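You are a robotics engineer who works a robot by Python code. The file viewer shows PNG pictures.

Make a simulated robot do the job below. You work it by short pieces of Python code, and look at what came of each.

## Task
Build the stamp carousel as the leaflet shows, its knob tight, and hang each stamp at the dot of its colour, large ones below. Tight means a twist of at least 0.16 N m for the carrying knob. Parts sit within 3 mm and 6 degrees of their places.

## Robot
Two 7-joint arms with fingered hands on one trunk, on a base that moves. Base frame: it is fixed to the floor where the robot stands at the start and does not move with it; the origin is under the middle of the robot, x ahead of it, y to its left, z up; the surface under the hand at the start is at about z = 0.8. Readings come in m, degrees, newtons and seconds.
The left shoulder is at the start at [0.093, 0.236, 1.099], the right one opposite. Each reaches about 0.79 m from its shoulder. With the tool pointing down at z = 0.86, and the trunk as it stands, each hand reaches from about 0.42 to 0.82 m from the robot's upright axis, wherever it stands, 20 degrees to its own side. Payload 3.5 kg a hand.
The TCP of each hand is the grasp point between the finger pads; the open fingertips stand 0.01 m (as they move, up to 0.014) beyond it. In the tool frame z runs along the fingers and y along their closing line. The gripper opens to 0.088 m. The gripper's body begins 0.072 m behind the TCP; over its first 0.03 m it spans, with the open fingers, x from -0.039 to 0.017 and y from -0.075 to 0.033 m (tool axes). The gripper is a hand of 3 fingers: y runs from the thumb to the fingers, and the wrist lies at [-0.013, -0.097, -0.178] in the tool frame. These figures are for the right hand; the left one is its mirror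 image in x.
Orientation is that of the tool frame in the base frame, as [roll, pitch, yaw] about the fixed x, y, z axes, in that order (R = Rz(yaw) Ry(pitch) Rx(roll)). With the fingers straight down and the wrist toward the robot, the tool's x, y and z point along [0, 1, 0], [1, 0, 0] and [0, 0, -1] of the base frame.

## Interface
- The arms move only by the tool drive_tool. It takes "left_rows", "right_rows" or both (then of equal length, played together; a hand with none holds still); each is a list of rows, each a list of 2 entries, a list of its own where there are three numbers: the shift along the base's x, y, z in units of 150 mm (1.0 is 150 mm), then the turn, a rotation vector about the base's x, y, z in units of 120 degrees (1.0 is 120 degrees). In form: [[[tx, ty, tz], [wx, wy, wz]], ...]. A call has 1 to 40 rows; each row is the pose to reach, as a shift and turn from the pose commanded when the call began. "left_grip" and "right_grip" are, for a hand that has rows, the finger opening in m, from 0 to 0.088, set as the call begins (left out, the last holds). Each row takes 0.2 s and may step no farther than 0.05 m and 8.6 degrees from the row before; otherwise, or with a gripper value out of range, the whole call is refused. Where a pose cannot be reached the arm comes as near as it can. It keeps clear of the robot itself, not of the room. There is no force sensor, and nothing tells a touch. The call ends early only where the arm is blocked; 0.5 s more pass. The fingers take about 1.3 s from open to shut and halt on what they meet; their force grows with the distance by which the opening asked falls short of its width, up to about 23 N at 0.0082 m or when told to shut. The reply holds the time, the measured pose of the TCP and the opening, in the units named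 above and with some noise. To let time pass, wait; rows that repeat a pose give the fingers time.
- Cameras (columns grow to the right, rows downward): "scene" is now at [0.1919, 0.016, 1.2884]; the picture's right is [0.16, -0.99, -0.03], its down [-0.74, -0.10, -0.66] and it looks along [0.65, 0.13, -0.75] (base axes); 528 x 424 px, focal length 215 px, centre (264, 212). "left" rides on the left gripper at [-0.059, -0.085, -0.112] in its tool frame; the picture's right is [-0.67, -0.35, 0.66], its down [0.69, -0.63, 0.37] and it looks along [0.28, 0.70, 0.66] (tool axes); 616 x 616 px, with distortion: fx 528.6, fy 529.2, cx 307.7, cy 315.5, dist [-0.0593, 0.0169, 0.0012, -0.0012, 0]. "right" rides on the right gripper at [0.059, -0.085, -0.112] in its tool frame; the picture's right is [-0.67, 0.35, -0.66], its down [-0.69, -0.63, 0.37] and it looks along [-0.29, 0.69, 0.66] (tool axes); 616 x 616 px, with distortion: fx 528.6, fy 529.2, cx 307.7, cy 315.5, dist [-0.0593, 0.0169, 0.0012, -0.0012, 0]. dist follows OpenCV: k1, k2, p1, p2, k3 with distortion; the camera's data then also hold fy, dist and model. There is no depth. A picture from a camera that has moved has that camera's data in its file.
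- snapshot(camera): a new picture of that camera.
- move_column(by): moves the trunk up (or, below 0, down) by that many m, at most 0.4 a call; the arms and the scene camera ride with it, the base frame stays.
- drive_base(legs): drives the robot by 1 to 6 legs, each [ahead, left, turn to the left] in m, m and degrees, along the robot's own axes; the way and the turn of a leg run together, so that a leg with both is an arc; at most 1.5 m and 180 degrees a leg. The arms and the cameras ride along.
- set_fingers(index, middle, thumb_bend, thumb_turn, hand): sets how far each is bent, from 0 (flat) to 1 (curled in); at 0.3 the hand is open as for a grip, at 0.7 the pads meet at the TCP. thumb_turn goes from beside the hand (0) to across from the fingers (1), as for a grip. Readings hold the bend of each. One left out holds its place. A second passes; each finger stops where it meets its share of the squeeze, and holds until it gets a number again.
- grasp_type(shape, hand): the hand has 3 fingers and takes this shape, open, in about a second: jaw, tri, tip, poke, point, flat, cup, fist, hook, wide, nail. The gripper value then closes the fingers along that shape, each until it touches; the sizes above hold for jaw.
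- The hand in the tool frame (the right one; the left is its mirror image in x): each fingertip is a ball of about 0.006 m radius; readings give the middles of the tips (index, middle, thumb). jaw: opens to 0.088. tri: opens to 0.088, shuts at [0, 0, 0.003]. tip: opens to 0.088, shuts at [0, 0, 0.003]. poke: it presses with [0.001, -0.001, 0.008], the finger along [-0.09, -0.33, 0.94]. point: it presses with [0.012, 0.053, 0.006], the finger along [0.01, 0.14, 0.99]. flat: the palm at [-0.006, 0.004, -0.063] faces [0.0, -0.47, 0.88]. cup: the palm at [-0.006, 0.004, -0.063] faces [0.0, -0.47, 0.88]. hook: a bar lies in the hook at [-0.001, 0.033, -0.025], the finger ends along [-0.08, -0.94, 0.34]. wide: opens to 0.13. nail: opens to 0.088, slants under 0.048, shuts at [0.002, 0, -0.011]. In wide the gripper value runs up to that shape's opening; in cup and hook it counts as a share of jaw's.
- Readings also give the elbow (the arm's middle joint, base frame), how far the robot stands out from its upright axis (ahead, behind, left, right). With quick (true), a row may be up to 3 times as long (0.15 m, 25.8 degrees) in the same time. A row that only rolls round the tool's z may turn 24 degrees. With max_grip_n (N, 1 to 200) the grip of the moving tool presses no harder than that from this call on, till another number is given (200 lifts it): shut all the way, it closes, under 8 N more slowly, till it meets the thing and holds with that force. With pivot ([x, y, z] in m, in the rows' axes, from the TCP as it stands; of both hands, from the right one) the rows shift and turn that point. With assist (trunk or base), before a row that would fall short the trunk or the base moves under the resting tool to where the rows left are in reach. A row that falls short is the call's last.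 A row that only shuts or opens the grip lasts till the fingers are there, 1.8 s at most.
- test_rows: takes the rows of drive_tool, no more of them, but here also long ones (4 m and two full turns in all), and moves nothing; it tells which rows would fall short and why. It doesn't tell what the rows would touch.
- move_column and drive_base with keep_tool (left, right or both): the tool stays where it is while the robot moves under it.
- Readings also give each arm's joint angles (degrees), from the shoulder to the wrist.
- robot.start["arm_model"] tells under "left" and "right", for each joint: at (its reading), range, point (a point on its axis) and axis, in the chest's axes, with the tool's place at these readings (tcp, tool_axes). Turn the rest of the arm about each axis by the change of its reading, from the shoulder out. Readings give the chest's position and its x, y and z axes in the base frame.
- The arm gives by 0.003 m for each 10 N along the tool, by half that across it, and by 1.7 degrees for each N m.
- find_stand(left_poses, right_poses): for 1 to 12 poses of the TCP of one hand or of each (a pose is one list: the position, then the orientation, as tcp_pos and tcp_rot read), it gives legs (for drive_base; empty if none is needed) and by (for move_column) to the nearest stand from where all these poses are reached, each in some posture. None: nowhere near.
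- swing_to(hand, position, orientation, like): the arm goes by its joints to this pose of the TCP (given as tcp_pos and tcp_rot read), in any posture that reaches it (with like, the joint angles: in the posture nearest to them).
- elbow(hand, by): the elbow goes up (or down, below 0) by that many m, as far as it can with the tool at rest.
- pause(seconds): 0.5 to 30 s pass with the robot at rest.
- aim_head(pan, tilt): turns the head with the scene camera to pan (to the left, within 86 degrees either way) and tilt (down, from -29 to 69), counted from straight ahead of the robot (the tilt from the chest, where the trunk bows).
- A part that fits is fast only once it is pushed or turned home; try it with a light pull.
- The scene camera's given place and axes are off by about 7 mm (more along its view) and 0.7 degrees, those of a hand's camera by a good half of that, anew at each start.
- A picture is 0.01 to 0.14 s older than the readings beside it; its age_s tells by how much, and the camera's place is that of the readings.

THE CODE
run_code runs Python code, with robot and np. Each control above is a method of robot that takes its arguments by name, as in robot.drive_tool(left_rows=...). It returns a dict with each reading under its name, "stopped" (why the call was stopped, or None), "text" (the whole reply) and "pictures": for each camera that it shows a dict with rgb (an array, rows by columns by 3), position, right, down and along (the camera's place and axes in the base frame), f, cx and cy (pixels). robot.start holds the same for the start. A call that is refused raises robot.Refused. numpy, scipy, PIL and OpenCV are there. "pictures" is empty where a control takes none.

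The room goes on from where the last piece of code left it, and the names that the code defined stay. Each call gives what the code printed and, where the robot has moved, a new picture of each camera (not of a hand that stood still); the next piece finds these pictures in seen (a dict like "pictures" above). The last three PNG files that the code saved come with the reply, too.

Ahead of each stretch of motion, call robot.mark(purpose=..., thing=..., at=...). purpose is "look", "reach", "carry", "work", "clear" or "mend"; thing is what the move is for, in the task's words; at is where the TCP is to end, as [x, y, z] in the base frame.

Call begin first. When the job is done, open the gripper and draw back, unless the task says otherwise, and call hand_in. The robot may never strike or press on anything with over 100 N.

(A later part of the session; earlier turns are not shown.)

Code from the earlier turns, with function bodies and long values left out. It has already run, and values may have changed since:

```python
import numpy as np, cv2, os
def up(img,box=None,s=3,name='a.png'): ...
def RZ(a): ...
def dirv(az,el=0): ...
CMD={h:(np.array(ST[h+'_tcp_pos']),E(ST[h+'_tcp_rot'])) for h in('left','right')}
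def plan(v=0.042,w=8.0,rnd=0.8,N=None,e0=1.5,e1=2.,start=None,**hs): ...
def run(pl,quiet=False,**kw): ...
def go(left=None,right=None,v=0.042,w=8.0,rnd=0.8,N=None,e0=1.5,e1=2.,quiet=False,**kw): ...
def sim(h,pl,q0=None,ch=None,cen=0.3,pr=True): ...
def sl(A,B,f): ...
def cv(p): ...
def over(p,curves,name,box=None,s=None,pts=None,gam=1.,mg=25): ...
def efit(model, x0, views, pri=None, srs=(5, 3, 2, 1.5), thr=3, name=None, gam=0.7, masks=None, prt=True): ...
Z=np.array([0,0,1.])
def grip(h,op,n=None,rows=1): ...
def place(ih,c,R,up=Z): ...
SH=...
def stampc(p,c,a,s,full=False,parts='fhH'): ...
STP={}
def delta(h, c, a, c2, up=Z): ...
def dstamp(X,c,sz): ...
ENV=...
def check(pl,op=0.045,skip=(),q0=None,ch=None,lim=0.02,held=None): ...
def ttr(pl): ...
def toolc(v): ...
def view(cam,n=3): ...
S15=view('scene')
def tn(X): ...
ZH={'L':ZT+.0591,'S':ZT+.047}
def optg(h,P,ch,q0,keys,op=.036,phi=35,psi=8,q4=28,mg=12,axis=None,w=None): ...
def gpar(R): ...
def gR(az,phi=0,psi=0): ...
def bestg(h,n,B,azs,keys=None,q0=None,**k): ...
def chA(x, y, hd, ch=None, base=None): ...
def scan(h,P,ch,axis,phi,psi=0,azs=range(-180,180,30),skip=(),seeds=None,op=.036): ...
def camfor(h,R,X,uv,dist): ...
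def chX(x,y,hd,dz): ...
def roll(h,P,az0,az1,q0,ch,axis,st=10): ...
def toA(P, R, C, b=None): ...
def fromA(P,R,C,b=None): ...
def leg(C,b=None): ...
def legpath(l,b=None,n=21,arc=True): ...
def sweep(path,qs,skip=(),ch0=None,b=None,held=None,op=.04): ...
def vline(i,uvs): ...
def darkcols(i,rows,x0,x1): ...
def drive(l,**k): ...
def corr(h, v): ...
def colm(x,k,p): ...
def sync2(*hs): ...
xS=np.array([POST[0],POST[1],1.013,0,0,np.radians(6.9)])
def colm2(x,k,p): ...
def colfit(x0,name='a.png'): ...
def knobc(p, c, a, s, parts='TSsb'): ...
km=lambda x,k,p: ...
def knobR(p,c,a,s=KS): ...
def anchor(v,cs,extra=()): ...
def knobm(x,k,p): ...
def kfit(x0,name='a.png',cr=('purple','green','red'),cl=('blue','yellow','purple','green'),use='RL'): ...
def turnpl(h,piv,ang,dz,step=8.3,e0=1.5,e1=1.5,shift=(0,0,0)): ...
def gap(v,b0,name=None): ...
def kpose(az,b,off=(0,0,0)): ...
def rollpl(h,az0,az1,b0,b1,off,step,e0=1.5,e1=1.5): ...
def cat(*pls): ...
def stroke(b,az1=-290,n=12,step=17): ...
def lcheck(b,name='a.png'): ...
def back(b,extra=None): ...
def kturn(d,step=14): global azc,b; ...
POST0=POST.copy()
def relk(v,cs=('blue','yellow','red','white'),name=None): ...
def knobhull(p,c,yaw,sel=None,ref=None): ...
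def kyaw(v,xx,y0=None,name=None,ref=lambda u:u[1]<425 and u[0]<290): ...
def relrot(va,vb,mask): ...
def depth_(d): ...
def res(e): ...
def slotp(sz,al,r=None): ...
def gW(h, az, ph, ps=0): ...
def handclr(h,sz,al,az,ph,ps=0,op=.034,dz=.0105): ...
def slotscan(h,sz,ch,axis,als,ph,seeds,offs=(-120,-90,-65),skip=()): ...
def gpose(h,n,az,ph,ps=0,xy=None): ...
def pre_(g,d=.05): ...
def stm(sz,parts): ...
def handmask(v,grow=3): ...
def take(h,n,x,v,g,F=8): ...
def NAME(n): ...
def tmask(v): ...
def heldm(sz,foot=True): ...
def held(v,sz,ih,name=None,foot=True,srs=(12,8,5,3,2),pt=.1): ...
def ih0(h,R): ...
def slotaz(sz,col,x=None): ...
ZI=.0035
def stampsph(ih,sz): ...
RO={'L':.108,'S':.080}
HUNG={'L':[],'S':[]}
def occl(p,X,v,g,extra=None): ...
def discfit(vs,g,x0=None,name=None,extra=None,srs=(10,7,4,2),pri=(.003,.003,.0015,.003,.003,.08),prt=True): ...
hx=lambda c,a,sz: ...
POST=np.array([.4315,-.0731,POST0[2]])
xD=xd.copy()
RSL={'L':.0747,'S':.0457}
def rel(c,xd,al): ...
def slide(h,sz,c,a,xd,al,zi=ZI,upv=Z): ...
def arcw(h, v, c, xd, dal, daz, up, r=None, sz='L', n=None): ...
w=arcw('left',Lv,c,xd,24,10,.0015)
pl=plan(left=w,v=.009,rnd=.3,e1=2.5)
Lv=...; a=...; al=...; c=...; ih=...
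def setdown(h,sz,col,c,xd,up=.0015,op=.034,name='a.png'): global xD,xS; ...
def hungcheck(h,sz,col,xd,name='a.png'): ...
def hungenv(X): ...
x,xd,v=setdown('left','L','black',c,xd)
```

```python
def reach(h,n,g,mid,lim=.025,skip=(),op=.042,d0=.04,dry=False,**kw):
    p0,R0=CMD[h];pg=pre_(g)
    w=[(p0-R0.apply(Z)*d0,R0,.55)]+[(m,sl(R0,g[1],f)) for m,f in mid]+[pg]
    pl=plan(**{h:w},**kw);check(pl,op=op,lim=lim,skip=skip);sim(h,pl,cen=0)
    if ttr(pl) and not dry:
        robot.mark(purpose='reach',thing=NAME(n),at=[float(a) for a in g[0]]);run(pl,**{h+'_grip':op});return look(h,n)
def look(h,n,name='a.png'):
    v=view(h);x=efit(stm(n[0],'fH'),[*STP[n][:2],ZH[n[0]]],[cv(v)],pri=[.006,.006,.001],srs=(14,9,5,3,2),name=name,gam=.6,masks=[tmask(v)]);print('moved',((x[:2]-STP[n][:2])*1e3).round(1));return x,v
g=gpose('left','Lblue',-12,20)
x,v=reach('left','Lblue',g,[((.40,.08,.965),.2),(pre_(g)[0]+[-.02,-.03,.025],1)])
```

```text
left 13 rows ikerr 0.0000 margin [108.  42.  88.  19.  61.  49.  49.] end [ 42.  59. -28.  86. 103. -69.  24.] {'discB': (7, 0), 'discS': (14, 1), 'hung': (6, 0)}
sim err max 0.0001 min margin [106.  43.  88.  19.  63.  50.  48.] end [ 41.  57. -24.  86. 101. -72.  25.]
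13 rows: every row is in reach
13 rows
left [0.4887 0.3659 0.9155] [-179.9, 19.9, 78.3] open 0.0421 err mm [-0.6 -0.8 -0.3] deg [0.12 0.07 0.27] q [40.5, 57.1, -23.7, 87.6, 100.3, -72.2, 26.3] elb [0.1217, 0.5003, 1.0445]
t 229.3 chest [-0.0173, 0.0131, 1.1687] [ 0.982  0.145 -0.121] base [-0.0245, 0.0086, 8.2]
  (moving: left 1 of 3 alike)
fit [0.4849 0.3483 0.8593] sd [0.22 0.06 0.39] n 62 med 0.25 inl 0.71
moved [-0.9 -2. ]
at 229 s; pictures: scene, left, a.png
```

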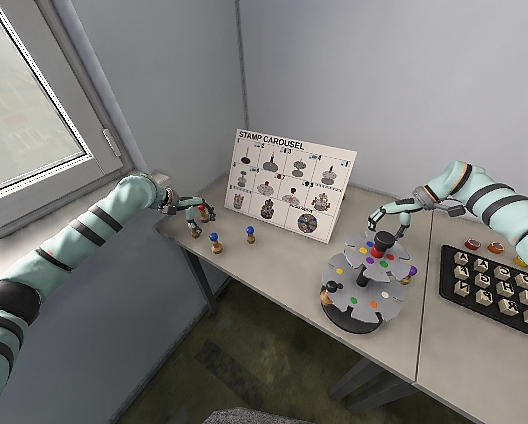

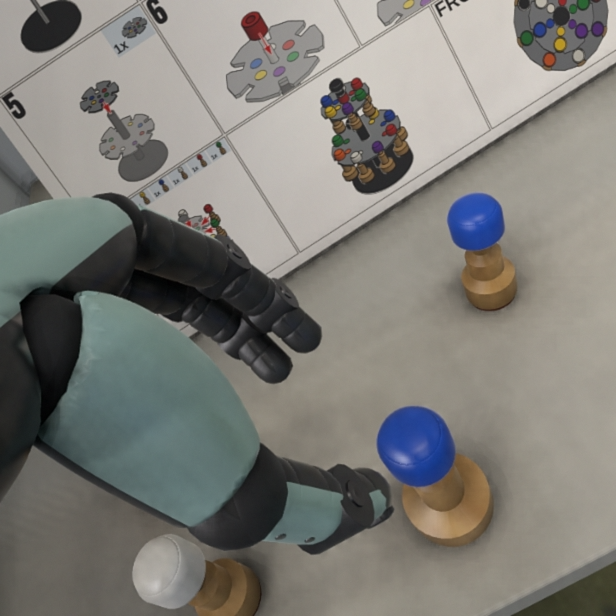

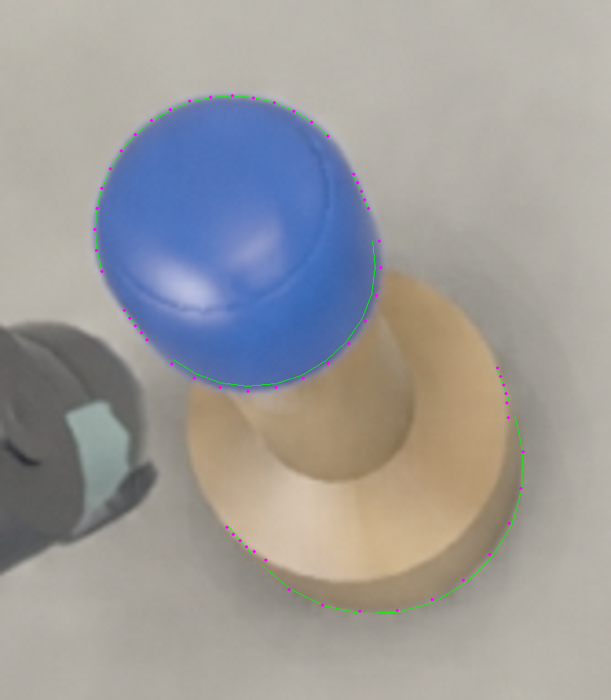

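```python
def scenedisc(g='B'):
    s=view('scene',2);s['e']=S15['e'];x,good=discfit([s],g,srs=(6,4,3,2),pri=(.002,.002,.0003,.003,.003,.1))
    if good>.7: (xD if g=='B' else xS)[5]=x[5]
    return s,x
def carry(h,n,off,mid,ph=20,lim=.025,lift=.03,dry=False,skip=(),pl_=None,**kw):
    sz=n[0];vg=view(h);c,a,ih=held(vg,sz,ih0(h,CMD[h][1]),None)
    al=slotaz(sz,n[1:]);tg=place(ih,slotp(sz,al,RO[sz])+Z*ZI,gW(h,al+off,ph));p0,R0=CMD[h]
    w=[(p0+[0,0,lift],R0,.6)]+[(m,sl(R0,tg[1],f)) for m,f in mid]+[(tg[0]+dirv(al)*.022+[0,0,.008],tg[1]),(tg[0],tg[1],.5)]
    pl=plan(**{h:w},**kw);check(pl,op=.02,skip=(n,'table')+tuple(skip),held={h:stampsph(ih,sz)},lim=lim);sim(h,pl,cen=0)
    if ttr(pl) and not dry:
        robot.mark(purpose='carry',thing=NAME(n),at=[float(a) for a in tg[0]-dirv(al)*.033]);run(pl);ENV.pop(n,None)
        return aim(h,n,ih)
def aim(h,n,ih,names=('a.png','b.png')):
    sz=n[0];v=view(h);c,a,ih=held(v,sz,ih,names[0]);xd,good=discfit([v],'B' if sz=='L' else 'S',name=names[1],extra=hx(c,a,sz));al=slotaz(sz,n[1:],xd);rel(c,xd,al)
    return dict(h=h,n=n,v=v,c=c,a=a,ih=ih,xd=xd,al=al,good=good)
scenedisc()
take('left','Lblue',x,v,g)
p0=CMD['left'][0]
J=carry('left','Lblue',-70,[(p0+[0,-.03,.075],0),((.50,.15,.945),.6)])
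```

```text
disc B [ 0.4312 -0.0729  0.901 ] yaw 72.09 good 1.00 of 111 ['yellow', 'black', 'green', 'orange', 'white']
5 rows
left [0.4855 0.3503 0.8695] [-179.9, 19.9, 78.3] open 0.0421 err mm [0.2 0.8 0.4] deg [0.12 0.07 0.27] q [36.7, 52.5, -23.9, 87.5, 94.0, -68.5, 24.5] elb [0.1207, 0.4873, 1.0183]
t 230.5 chest [-0.0169, 0.0129, 1.1675] [ 0.982  0.145 -0.122] base [-0.0245, 0.0086, 8.2]
t 232.2 opening 0.0202 [[-0.0054, 0.0153, 0.0034], [0.0107, 0.0143, 0.0022], [0.0003, -0.0165, 0.0018]] None
held: head bottom [0.4846 0.3491 0.8604] tilt [0.5 0.9] in tool [3.2 0.2 9.6] axis [-19.    0.2]
left 14 rows ikerr 0.0000 margin [ 99.  35. 102.  49.  68.  85. 133.] end [ 71.  12. -45.  62.  90. -73.  24.] {'discB': (11, 13)}
sim err max 0.0001 min margin [ 99.  34. 103.  49.  68.  85. 133.] end [ 70.  11. -44.  62.  89. -74.  24.]
14 rows: every row is in reach
14 rows
left [ 0.5279 -0.0226  0.9145] [-180.0, 19.0, 47.1] open 0.0206 err mm [ 0.3  1.1 -0.1] deg [0.13 0.1  0.01] q [69.8, 12.0, -44.4, 63.7, 89.0, -73.7, 25.0] elb [0.2782, 0.2752, 1.0476]
t 236.1 chest [-0.0153, 0.0119, 1.1677] [ 0.982  0.145 -0.122] base [-0.0245, 0.0086, 8.2]
held: head bottom [ 0.5288 -0.0233  0.9045] tilt [0.6 0.7] in tool [3.5 0.4 9.6] axis [-18.   -0.1]
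disc B [ 0.4318 -0.0723  0.9021] yaw 71.91 good 1.00 of 48 ['red', 'blue']
al 386.9 radial 108.7 tang -0.2 up 2.4
at 236 s; pictures: scene, left, a.png, b.png
```

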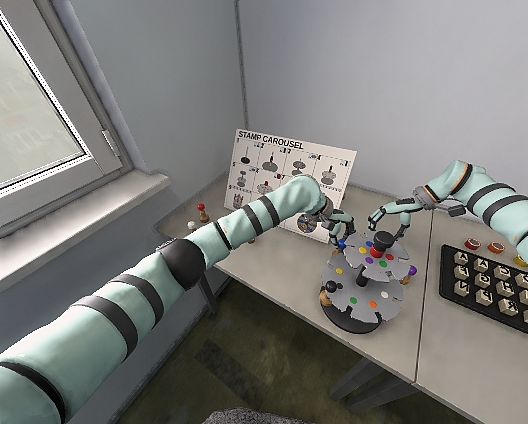

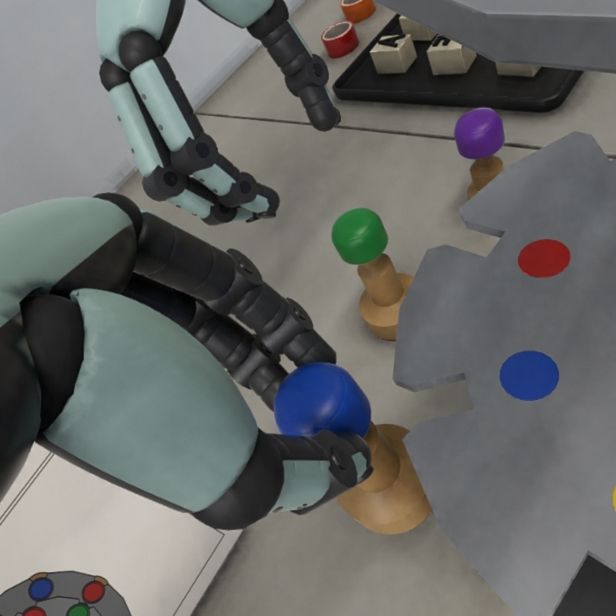

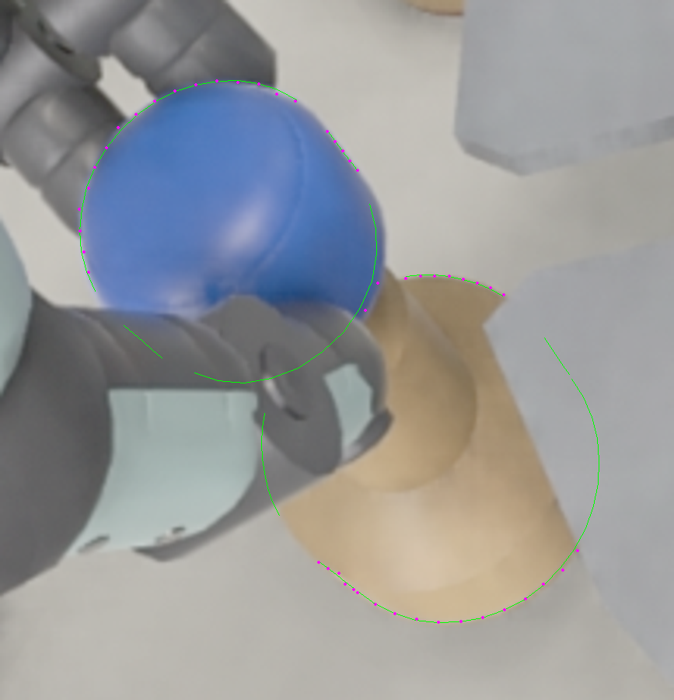

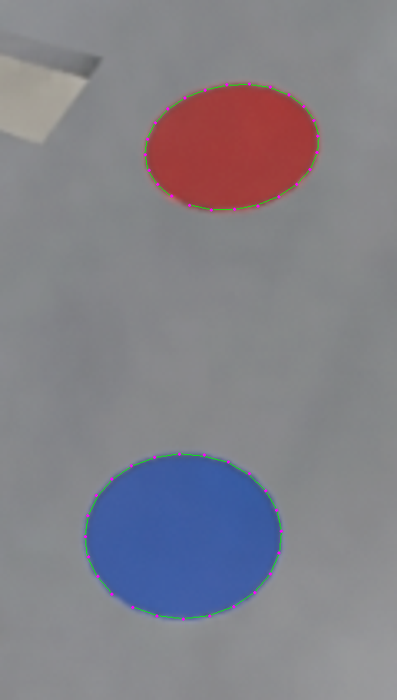

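```python
def insert(J,zi=ZI,lim=.015,upv=Z):
    h,n=J['h'],J['n'];sz=n[0];g='B' if sz=='L' else 'S'
    w=slide(h,sz,J['c'],J['a'],J['xd'],J['al'],zi,upv);pl=plan(**{h:w},v=.009,rnd=.3);check(pl,op=.018,lim=lim,skip=('disc'+g,))
    if not ttr(pl): return None
    run(pl);return recheck(J,J['xd'])
def recheck(J,x0,names=('a.png',None)):
    h,n=J['h'],J['n'];sz=n[0];g='B' if sz=='L' else 'S'
    v=view(h);c,a,ih=held(v,sz,J['ih'],names[0],foot=False,pt=.01,srs=(8,5,3,2));t,R=toolc(v)
    # the head alone gives depth poorly: keep the depth of the earlier fit
    c0=t+R.apply(J['ih'][0]);u=c-cv(v)['position'];u/=np.linalg.norm(u);c=c+u*((c0-c)@u)
    xd,good=discfit([v],g,x0,extra=hx(c,a,sz),name=names[1]);al=slotaz(sz,n[1:],xd);rel(c,xd,al);d=c-xd[:3]
    (xD if sz=='L' else xS)[5]=xd[5]
    return J|dict(v=v,c=c,xd=xd,al=al,good=good,ok=good>.7 and abs(d@dirv(al)-RSL[sz])<.003 and abs(d@dirv(al+90))<.003 and np.linalg.norm(c-c0)<.003)
def spin(J,dal,daz,v=.012,up=.002,dry=False):
    h,n=J['h'],J['n'];sz=n[0];w=arcw(h,J['v'],J['c'],J['xd'],dal,daz,up,sz=sz);pl=plan(**{h:w},v=v,rnd=.3,e0=2,e1=3);check(pl,op=.018,lim=.02,skip=('hung',));sim(h,pl,cen=0)
    if ttr(pl) and not dry:
        robot.mark(purpose='work',thing=('large' if sz=='L' else 'small')+' disc (turn it by the stamp just hung)',at=[float(a) for a in w[-1][0]])
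        run(pl);x0=J['xd'].copy();x0[5]+=np.radians(dal-np.sign(dal)*.8);return recheck(J,x0,('a.png','b.png'))
J=insert(J)
if J['ok']: J=spin(J,93,46)
```

```text
left 6 rows ikerr 0.0000 margin [100.  35.  97.  61.  75.  91. 139.] end [ 69.  14. -50.  73.  86. -72.  33.] {}
6 rows: every row is in reach
6 rows
left [ 0.498  -0.0384  0.9159] [179.7, 18.0, 47.0] open 0.0206 err mm [0.9 0.6 0.2] deg [-0.04 -0.15  0.01] q [67.4, 13.5, -47.1, 73.8, 84.7, -74.3, 33.4] elb [0.2709, 0.2839, 1.0384]
t 237.5 chest [-0.0156, 0.0119, 1.1677] [ 0.982  0.145 -0.122] base [-0.0245, 0.0086, 8.2]
held: head bottom [ 0.4949 -0.0373  0.9089] tilt [-0.3  0.3] in tool [ 1.9 -2.5  6.5] axis [-17.9  -0.1]
disc B [ 0.4307 -0.073   0.9014] yaw 72.18 good 1.00 of 48 ['yellow', 'blue']
al 387.2 radial 74.8 tang 0.3 up 3.9
left 13 rows ikerr 0.0000 margin [103.  37.  90.  29.  80.  53.  53.] end [  55.   18.  -56.  115.   56. -111.  119.] {'discB': (1, 12), 'discS': (17, 0)}
sim err max 0.0001 min margin [103.  37.  92.  29.  80.  52.  55.] end [  53.   16.  -55.  115.   55. -112.  117.]
13 rows: every row is in reach
13 rows
left [ 0.3925 -0.007   0.9142] [179.6, 17.9, 93.0] open 0.019 err mm [-0.7  2.1  0.4] deg [ 0.18 -0.22  0.04] q [52.3, 16.3, -54.5, 115.7, 55.2, -113.6, 117.5] elb [0.2201, 0.31, 0.9728]
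t 240.4 chest [-0.0175, 0.0113, 1.1677] [ 0.982  0.145 -0.121] base [-0.0245, 0.0086, 8.2]
  (moving: left 2 of 3 alike)
held: head bottom [ 0.3899 -0.0073  0.9073] tilt [-0.4  0.2] in tool [ 2.6 -2.5  7.6] axis [-17.8  -0.1]
disc B [ 0.4313 -0.0713  0.9027] yaw 166.15 good 1.00 of 130 ['yellow', 'black', 'green', 'orange', 'purple', 'red', 'blue']
al 481.2 radial 75.7 tang 0.5 up 1.8
at 240 s; pictures: scene, left, a.png, b.png
```

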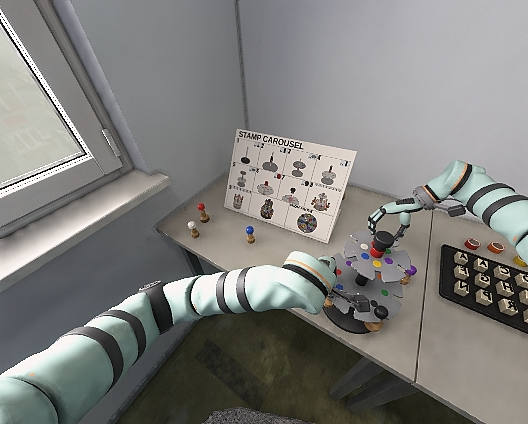

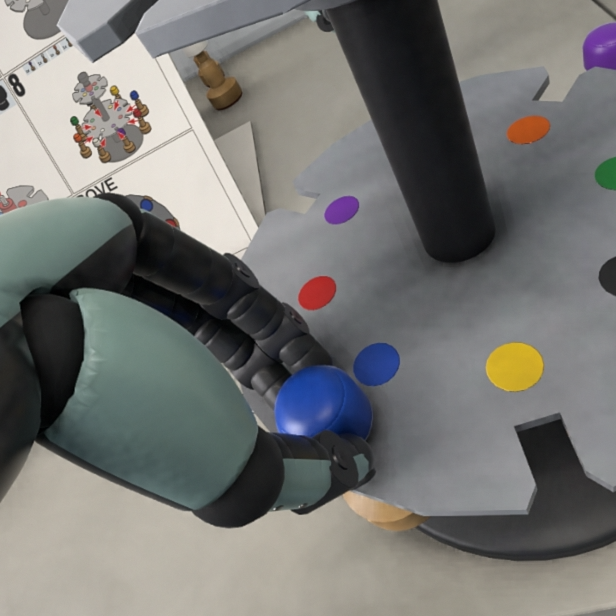

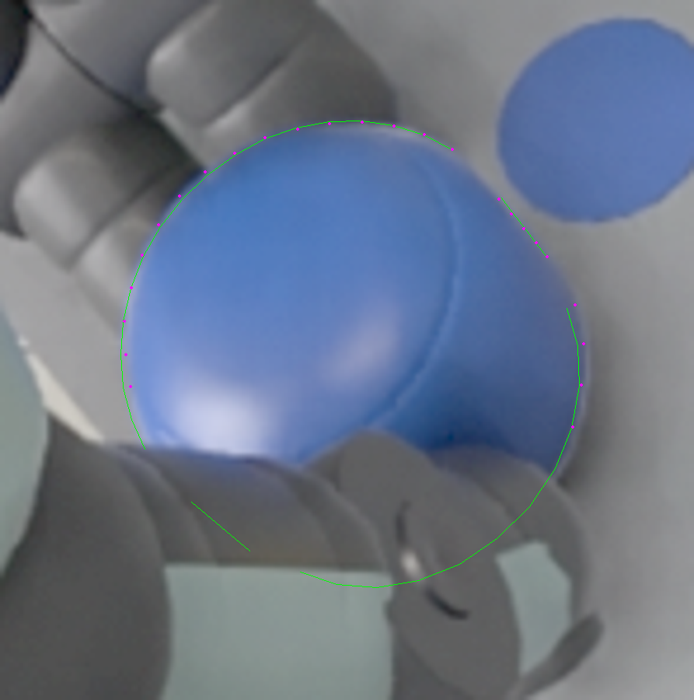

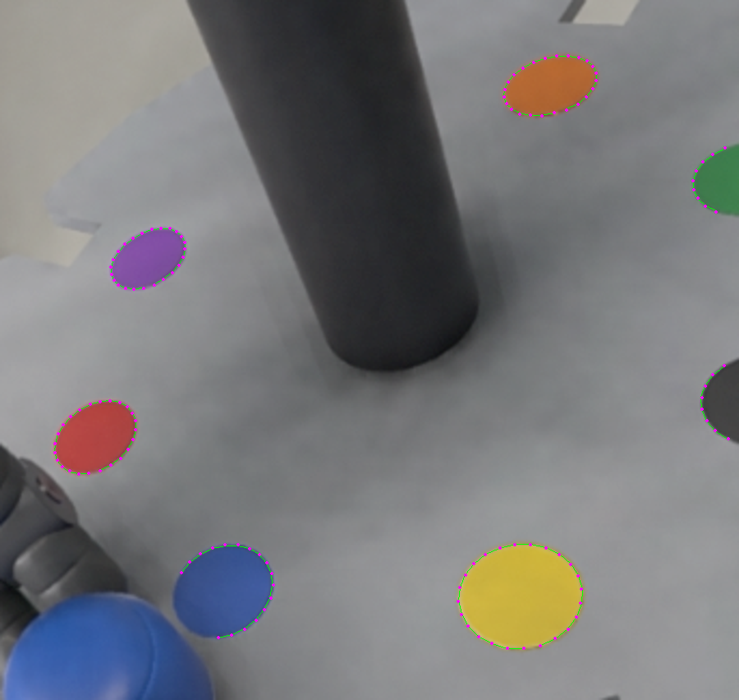

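```python
x,xd,v=setdown('left','L','blue',J['c'],J['xd'],up=.002,name='b.png')
g=gpose('left','Lred',42,20)
x,v=reach('left','Lred',g,[((.40,.08,.965),.1),((.53,.36,.96),.7),(pre_(g)[0]+[-.015,-.025,.022],1)])
```

```text
t 242.4 opening 0.0345 [[-0.0054, 0.0227, 0.0025], [0.009, 0.0237, 0.0046], [-0.0009, -0.0241, 0.003]] None
  (moving: left 1 of 3 alike)
disc B [ 0.432  -0.0726  0.9021] yaw 162.37 good 1.00 of 133 ['yellow', 'black', 'green', 'orange', 'purple', 'red', 'blue']
al 477.4 radial 75.3 tang 2.5 up -0.1
left 16 rows ikerr 0.0000 margin [113.  39.  94.  19.  95.  44.  52.] end [ 53.  49. -29.  67.  62. -70.  77.] {'sill': (8, 15), 'discB': (8, 0), 'discS': (17, 0), 'hung': (5, 0)}
sim err max 0.0001 min margin [109.  39.  93.  19.  95.  43.  53.] end [ 51.  44. -19.  66.  57. -74.  74.]
16 rows: every row is in reach
16 rows
left [0.5913 0.4747 0.916 ] [179.9, 19.7, 132.0] open 0.0413 err mm [0.4 1.2 0.2] deg [0.29 0.13 0.03] q [49.9, 44.6, -18.0, 68.3, 56.9, -75.9, 74.7] elb [0.1834, 0.452, 1.0375]
t 246.6 chest [-0.0163, 0.0125, 1.1685] [ 0.982  0.145 -0.122] base [-0.0245, 0.0086, 8.2]
fit [0.6011 0.4591 0.8577] sd [0.17 0.15 0.41] n 62 med 0.32 inl 0.77
moved [-1.  -1.9]
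at 247 s; pictures: scene, left, b.png, a.png
```

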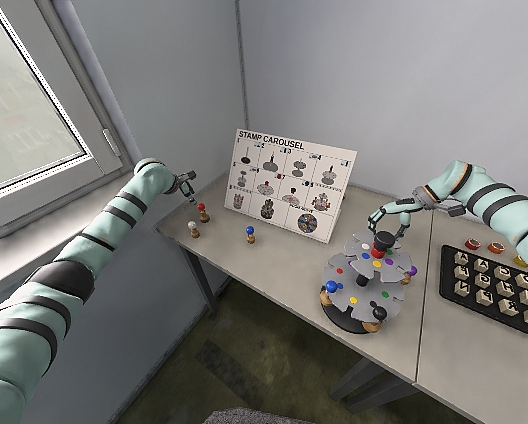

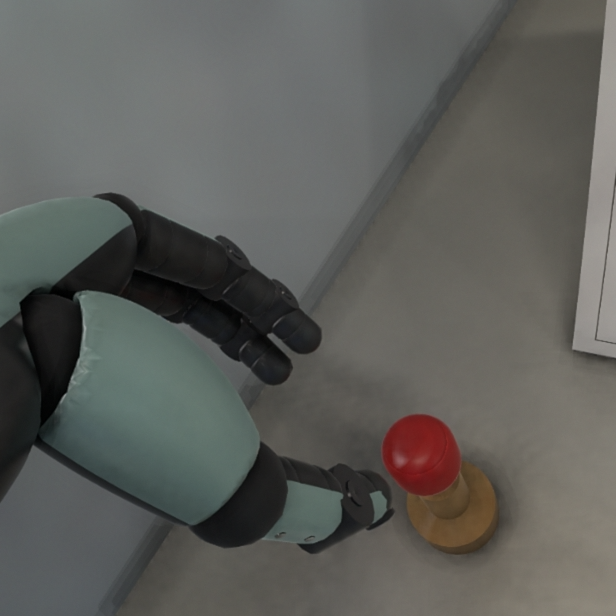

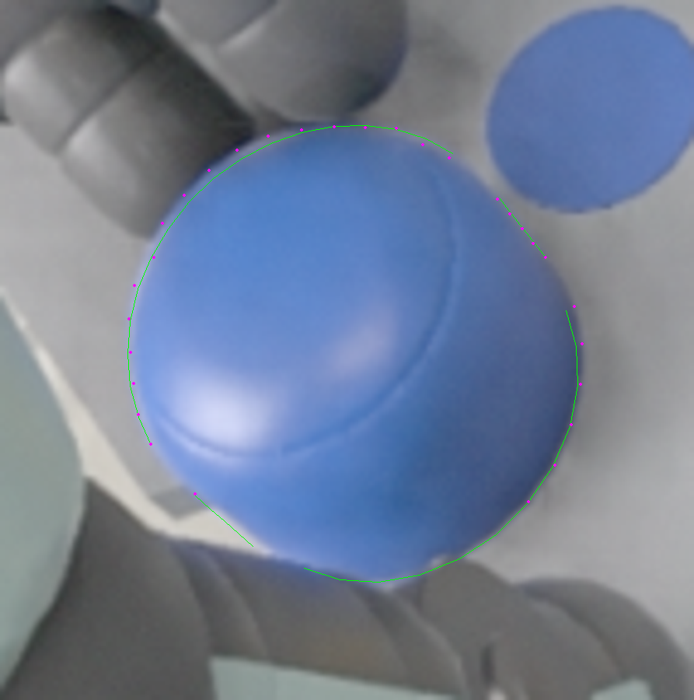

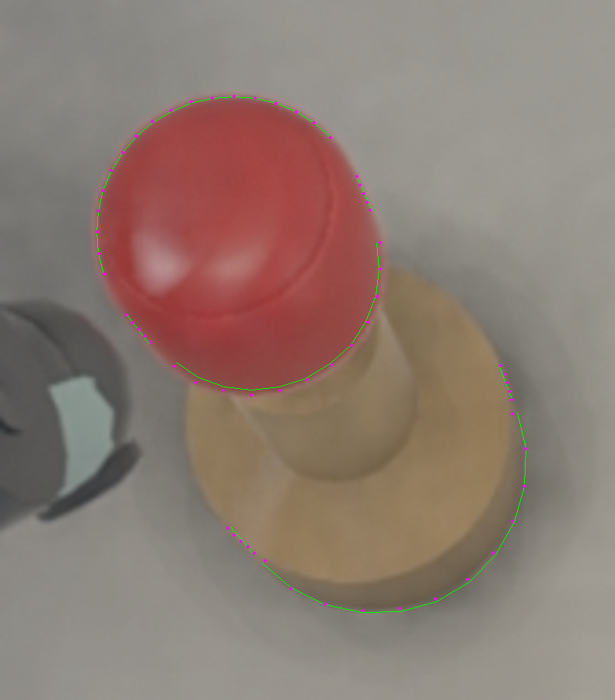

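```python
s,xd=scenedisc();s=view('scene',6);s['e']=S15['e'];p=cv(s)
cs=[]
for col in HUNG['L']: cs+=stampc(p,slotp('L',slotaz('L',col))-[0,0,SH['L'][6]+.0003],Z,SH['L'],False,'fH')
over(p,cs,'b.png',gam=.6,mg=12)
rv=view('right');print(rv['id']);up(rv['rgb'],(0,0,300,420),2.2,'c.png')
```

```text
disc B [ 0.4316 -0.0729  0.901 ] yaw 161.79 good 1.00 of 104 ['yellow', 'black', 'green', 'red', 'blue']
176
at 247 s; pictures: b.png, c.png
```

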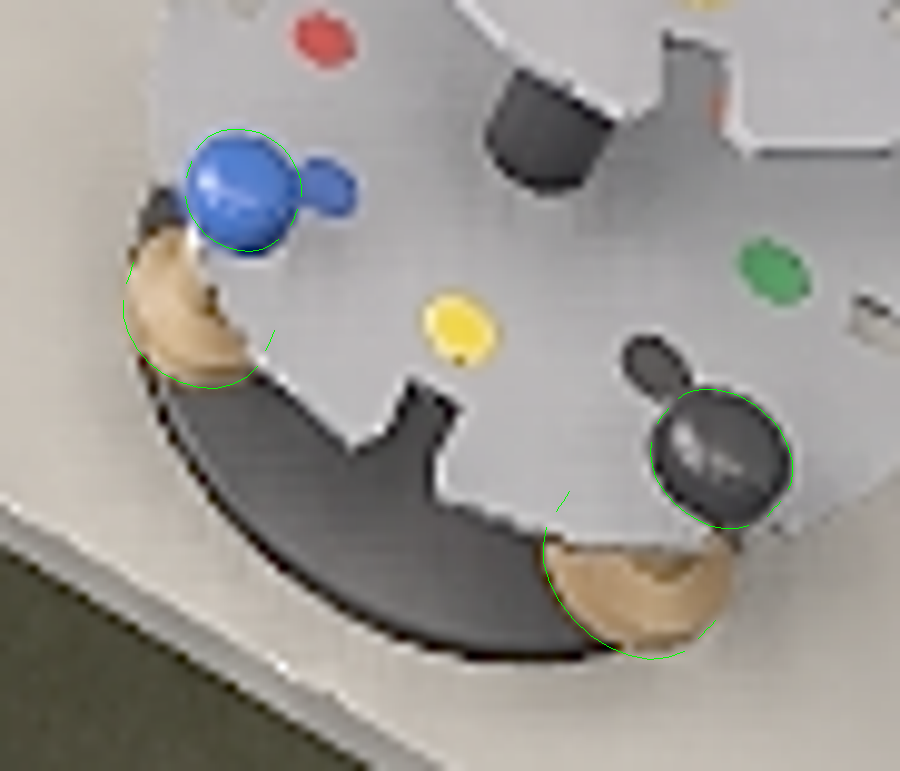

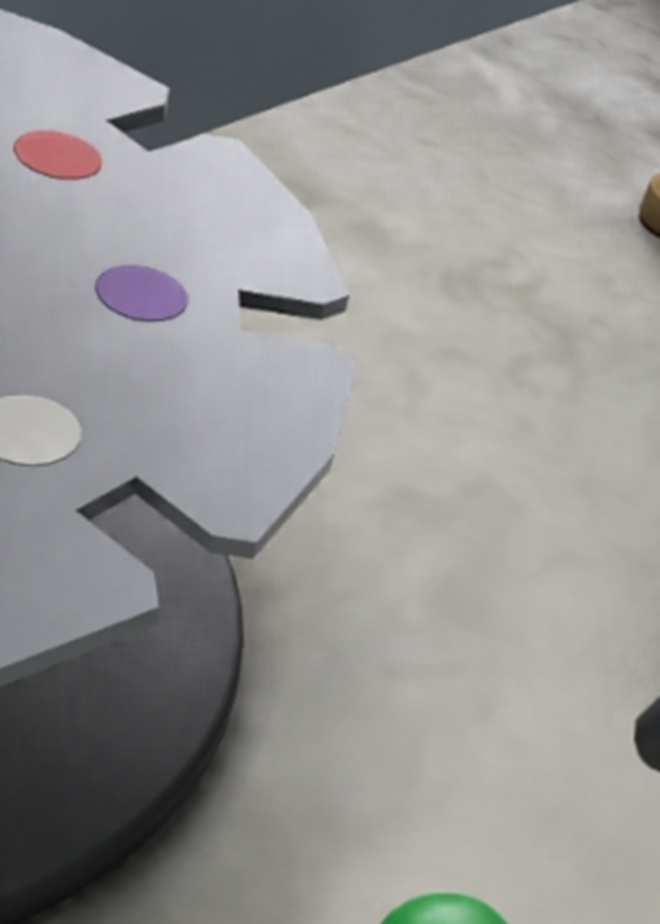

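```python
HG=.0082
check(plan(left=[gpose('left','Lred',42,20)]),op=.04,lim=.03)
take('left','Lred',x,v,g)
p0=CMD['left'][0]
J=carry('left','Lred',-95,[(p0+[-.01,-.04,.09],0.05),((.49,.2,.97),.7)])
```

```text
left 3 rows ikerr 0.0000 margin [116.  63. 126.  58. 109.  91.  99.] end [ 50.  40. -21.  60.  51. -67.  72.] {'sill': (8, 0), 'Lred': (7, 2)}
5 rows
left [0.6011 0.4598 0.8702] [179.9, 19.7, 132.0] open 0.0413 err mm [1.  1.7 1. ] deg [0.29 0.13 0.03] q [49.4, 40.3, -20.3, 62.8, 51.2, -68.4, 73.1] elb [0.1914, 0.4357, 1.0188]
t 248.1 chest [-0.0163, 0.0124, 1.1685] [ 0.982  0.145 -0.122] base [-0.0245, 0.0086, 8.2]
t 249.7 opening 0.0187 [[-0.0052, 0.0159, 0.0032], [0.0087, 0.0139, 0.0029], [-0.0004, -0.0167, 0.0034]] None
  (moving: left 1 of 3 alike)
held: head bottom [0.5999 0.459  0.86  ] tilt [0.1 1.9] in tool [ 2.9 -0.1  9.1] axis [-18.4   1.4]
left 16 rows ikerr 0.0000 margin [114.  48. 101.  38.  88.  75.  92.] end [ 56.  25. -46.  99.  69. -79.  64.] {'sill': (19, 0), 'discB': (11, 15)}
sim err max 0.0000 min margin [113.  43. 108.  38.  89.  72.  92.] end [ 51.  20. -39.  98.  67. -86.  60.]
16 rows: every row is in reach
16 rows
left [0.4661 0.0312 0.9144] [178.5, 18.2, 66.5] open 0.0187 err mm [0.9 1.5 0.3] deg [ 0.19 -0.15  0.2 ] q [52.1, 21.1, -40.1, 99.6, 67.6, -85.8, 61.9] elb [0.2218, 0.3396, 0.9795]
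t 253.8 chest [-0.016, 0.0106, 1.1676] [ 0.982  0.145 -0.122] base [-0.0245, 0.0086, 8.2]
  (moving: left 2 of 3 alike)
held: head bottom [0.4653 0.0292 0.904 ] tilt [0.  0.9] in tool [2.3 0.2 9.8] axis [-17.4   1. ]
disc B [ 0.4318 -0.0726  0.9012] yaw 162.15 good 0.99 of 72 ['white', 'purple', 'red']
al 432.1 radial 107.1 tang -0.7 up 2.8
at 254 s; pictures: scene, left, a.png, b.png
```

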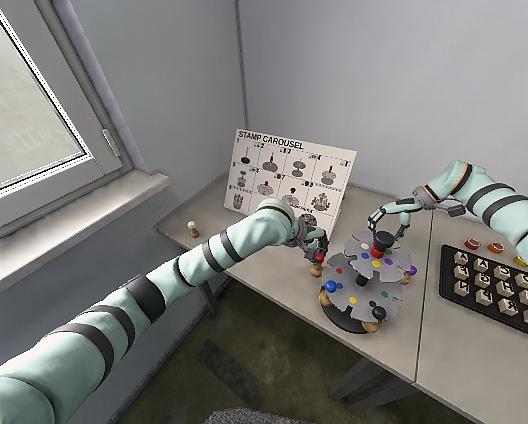

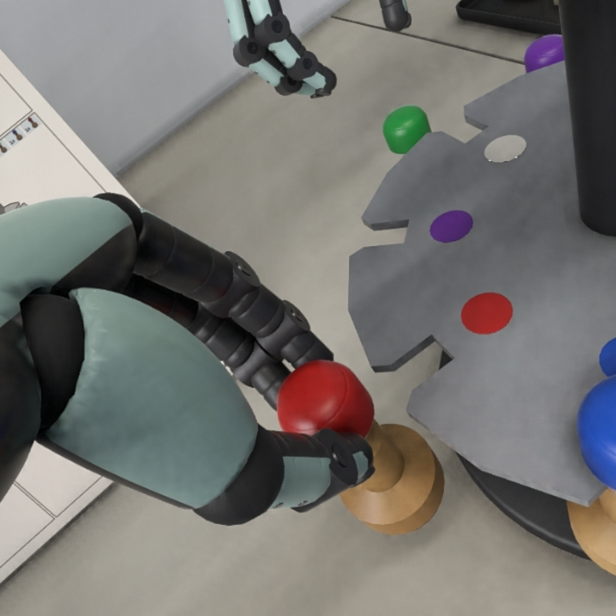

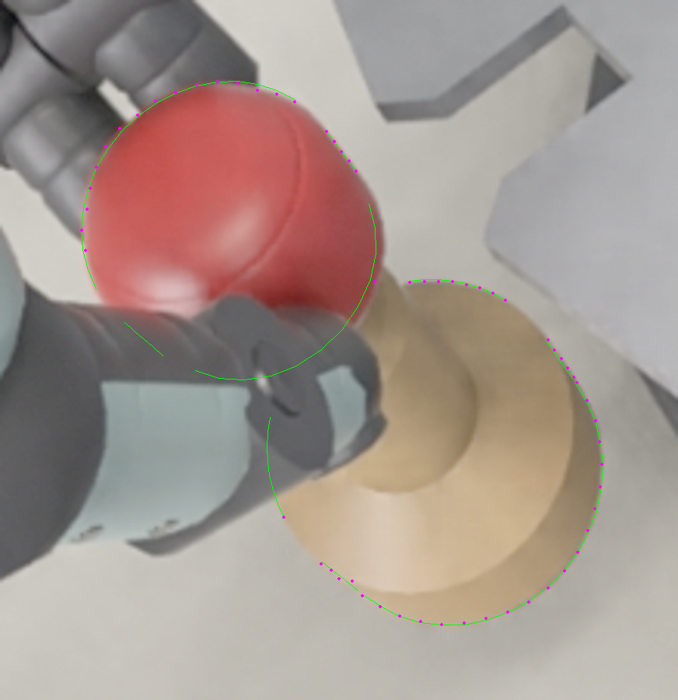

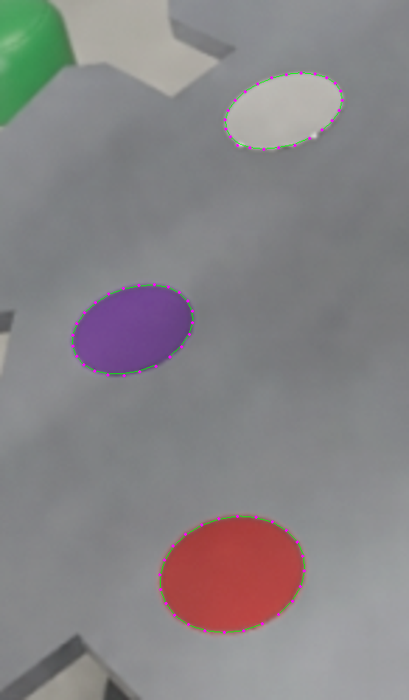

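```python
J=insert(J)
if J['ok']: J=spin(J,50,26,up=.003)
if J['ok']: x,xd,v=setdown('left','L','red',J['c'],J['xd'],up=.003,name='c.png')
```

```text
left 6 rows ikerr 0.0000 margin [113.  44.  99.  45.  96.  80. 103.] end [ 57.  21. -48.  99.  66. -82.  69.] {}
6 rows: every row is in reach
6 rows
left [ 0.4557 -0.0005  0.9144] [178.7, 17.5, 66.4] open 0.0182 err mm [ 1.1  0.6 -0.4] deg [ 0.   -0.21  0.04] q [53.5, 17.3, -42.8, 99.5, 64.5, -87.8, 66.5] elb [0.2298, 0.3212, 0.9801]
t 255.3 chest [-0.016, 0.0104, 1.1676] [ 0.982  0.145 -0.122] base [-0.0245, 0.0086, 8.2]
  (moving: left 2 of 3 alike)
held: head bottom [ 0.4535 -0.0043  0.9057] tilt [-0.1  0.2] in tool [ 1.7 -0.6  9.2] axis [-17.3   1. ]
disc B [ 0.4315 -0.0748  0.9013] yaw 162.04 good 1.00 of 83 ['white', 'purple', 'red', 'blue']
al 432.0 radial 74.0 tang 0.2 up 3.5
left 8 rows ikerr 0.0000 margin [115.  37.  95.  29. 100.  49.  58.] end [  49.   14.  -52.  115.   53. -115.  114.] {'discB': (2, 7), 'discS': (18, 7)}
sim err max 0.0001 min margin [111.  33.  99.  29. 100.  47.  64.] end [  45.   10.  -48.  115.   50. -117.  108.]
8 rows: every row is in reach
8 rows
left [ 0.392  -0.0072  0.9151] [178.7, 17.5, 91.9] open 0.0185 err mm [0.3 1.1 0.8] deg [ 0.1  -0.19 -0.46] q [46.5, 11.7, -49.8, 116.0, 51.1, -116.7, 110.6] elb [0.199, 0.2902, 0.9456]
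t 257.3 chest [-0.0163, 0.0102, 1.1674] [ 0.982  0.145 -0.122] base [-0.0245, 0.0086, 8.2]
held: head bottom [ 0.3909 -0.0084  0.9078] tilt [-0.3  0. ] in tool [ 0.8 -1.3  8.2] axis [-17.4   1. ]
disc B [ 0.4312 -0.0712  0.9022] yaw 211.24 good 0.92 of 131 ['yellow', 'black', 'green', 'white', 'purple', 'red', 'blue']
al 481.2 radial 74.1 tang 0.5 up 3.5
t 258.5 opening 0.0323 [[-0.0046, 0.023, 0.0031], [0.0096, 0.0232, 0.003], [-0.0008, -0.0221, 0.0035]] None
disc B [ 0.4312 -0.0712  0.9025] yaw 211.02 good 1.00 of 114 ['yellow', 'black', 'green', 'white', 'purple', 'red', 'blue']
al 481.0 radial 74.4 tang 1.6 up -0.0
at 258 s; pictures: scene, left, a.png, b.png, c.png
```

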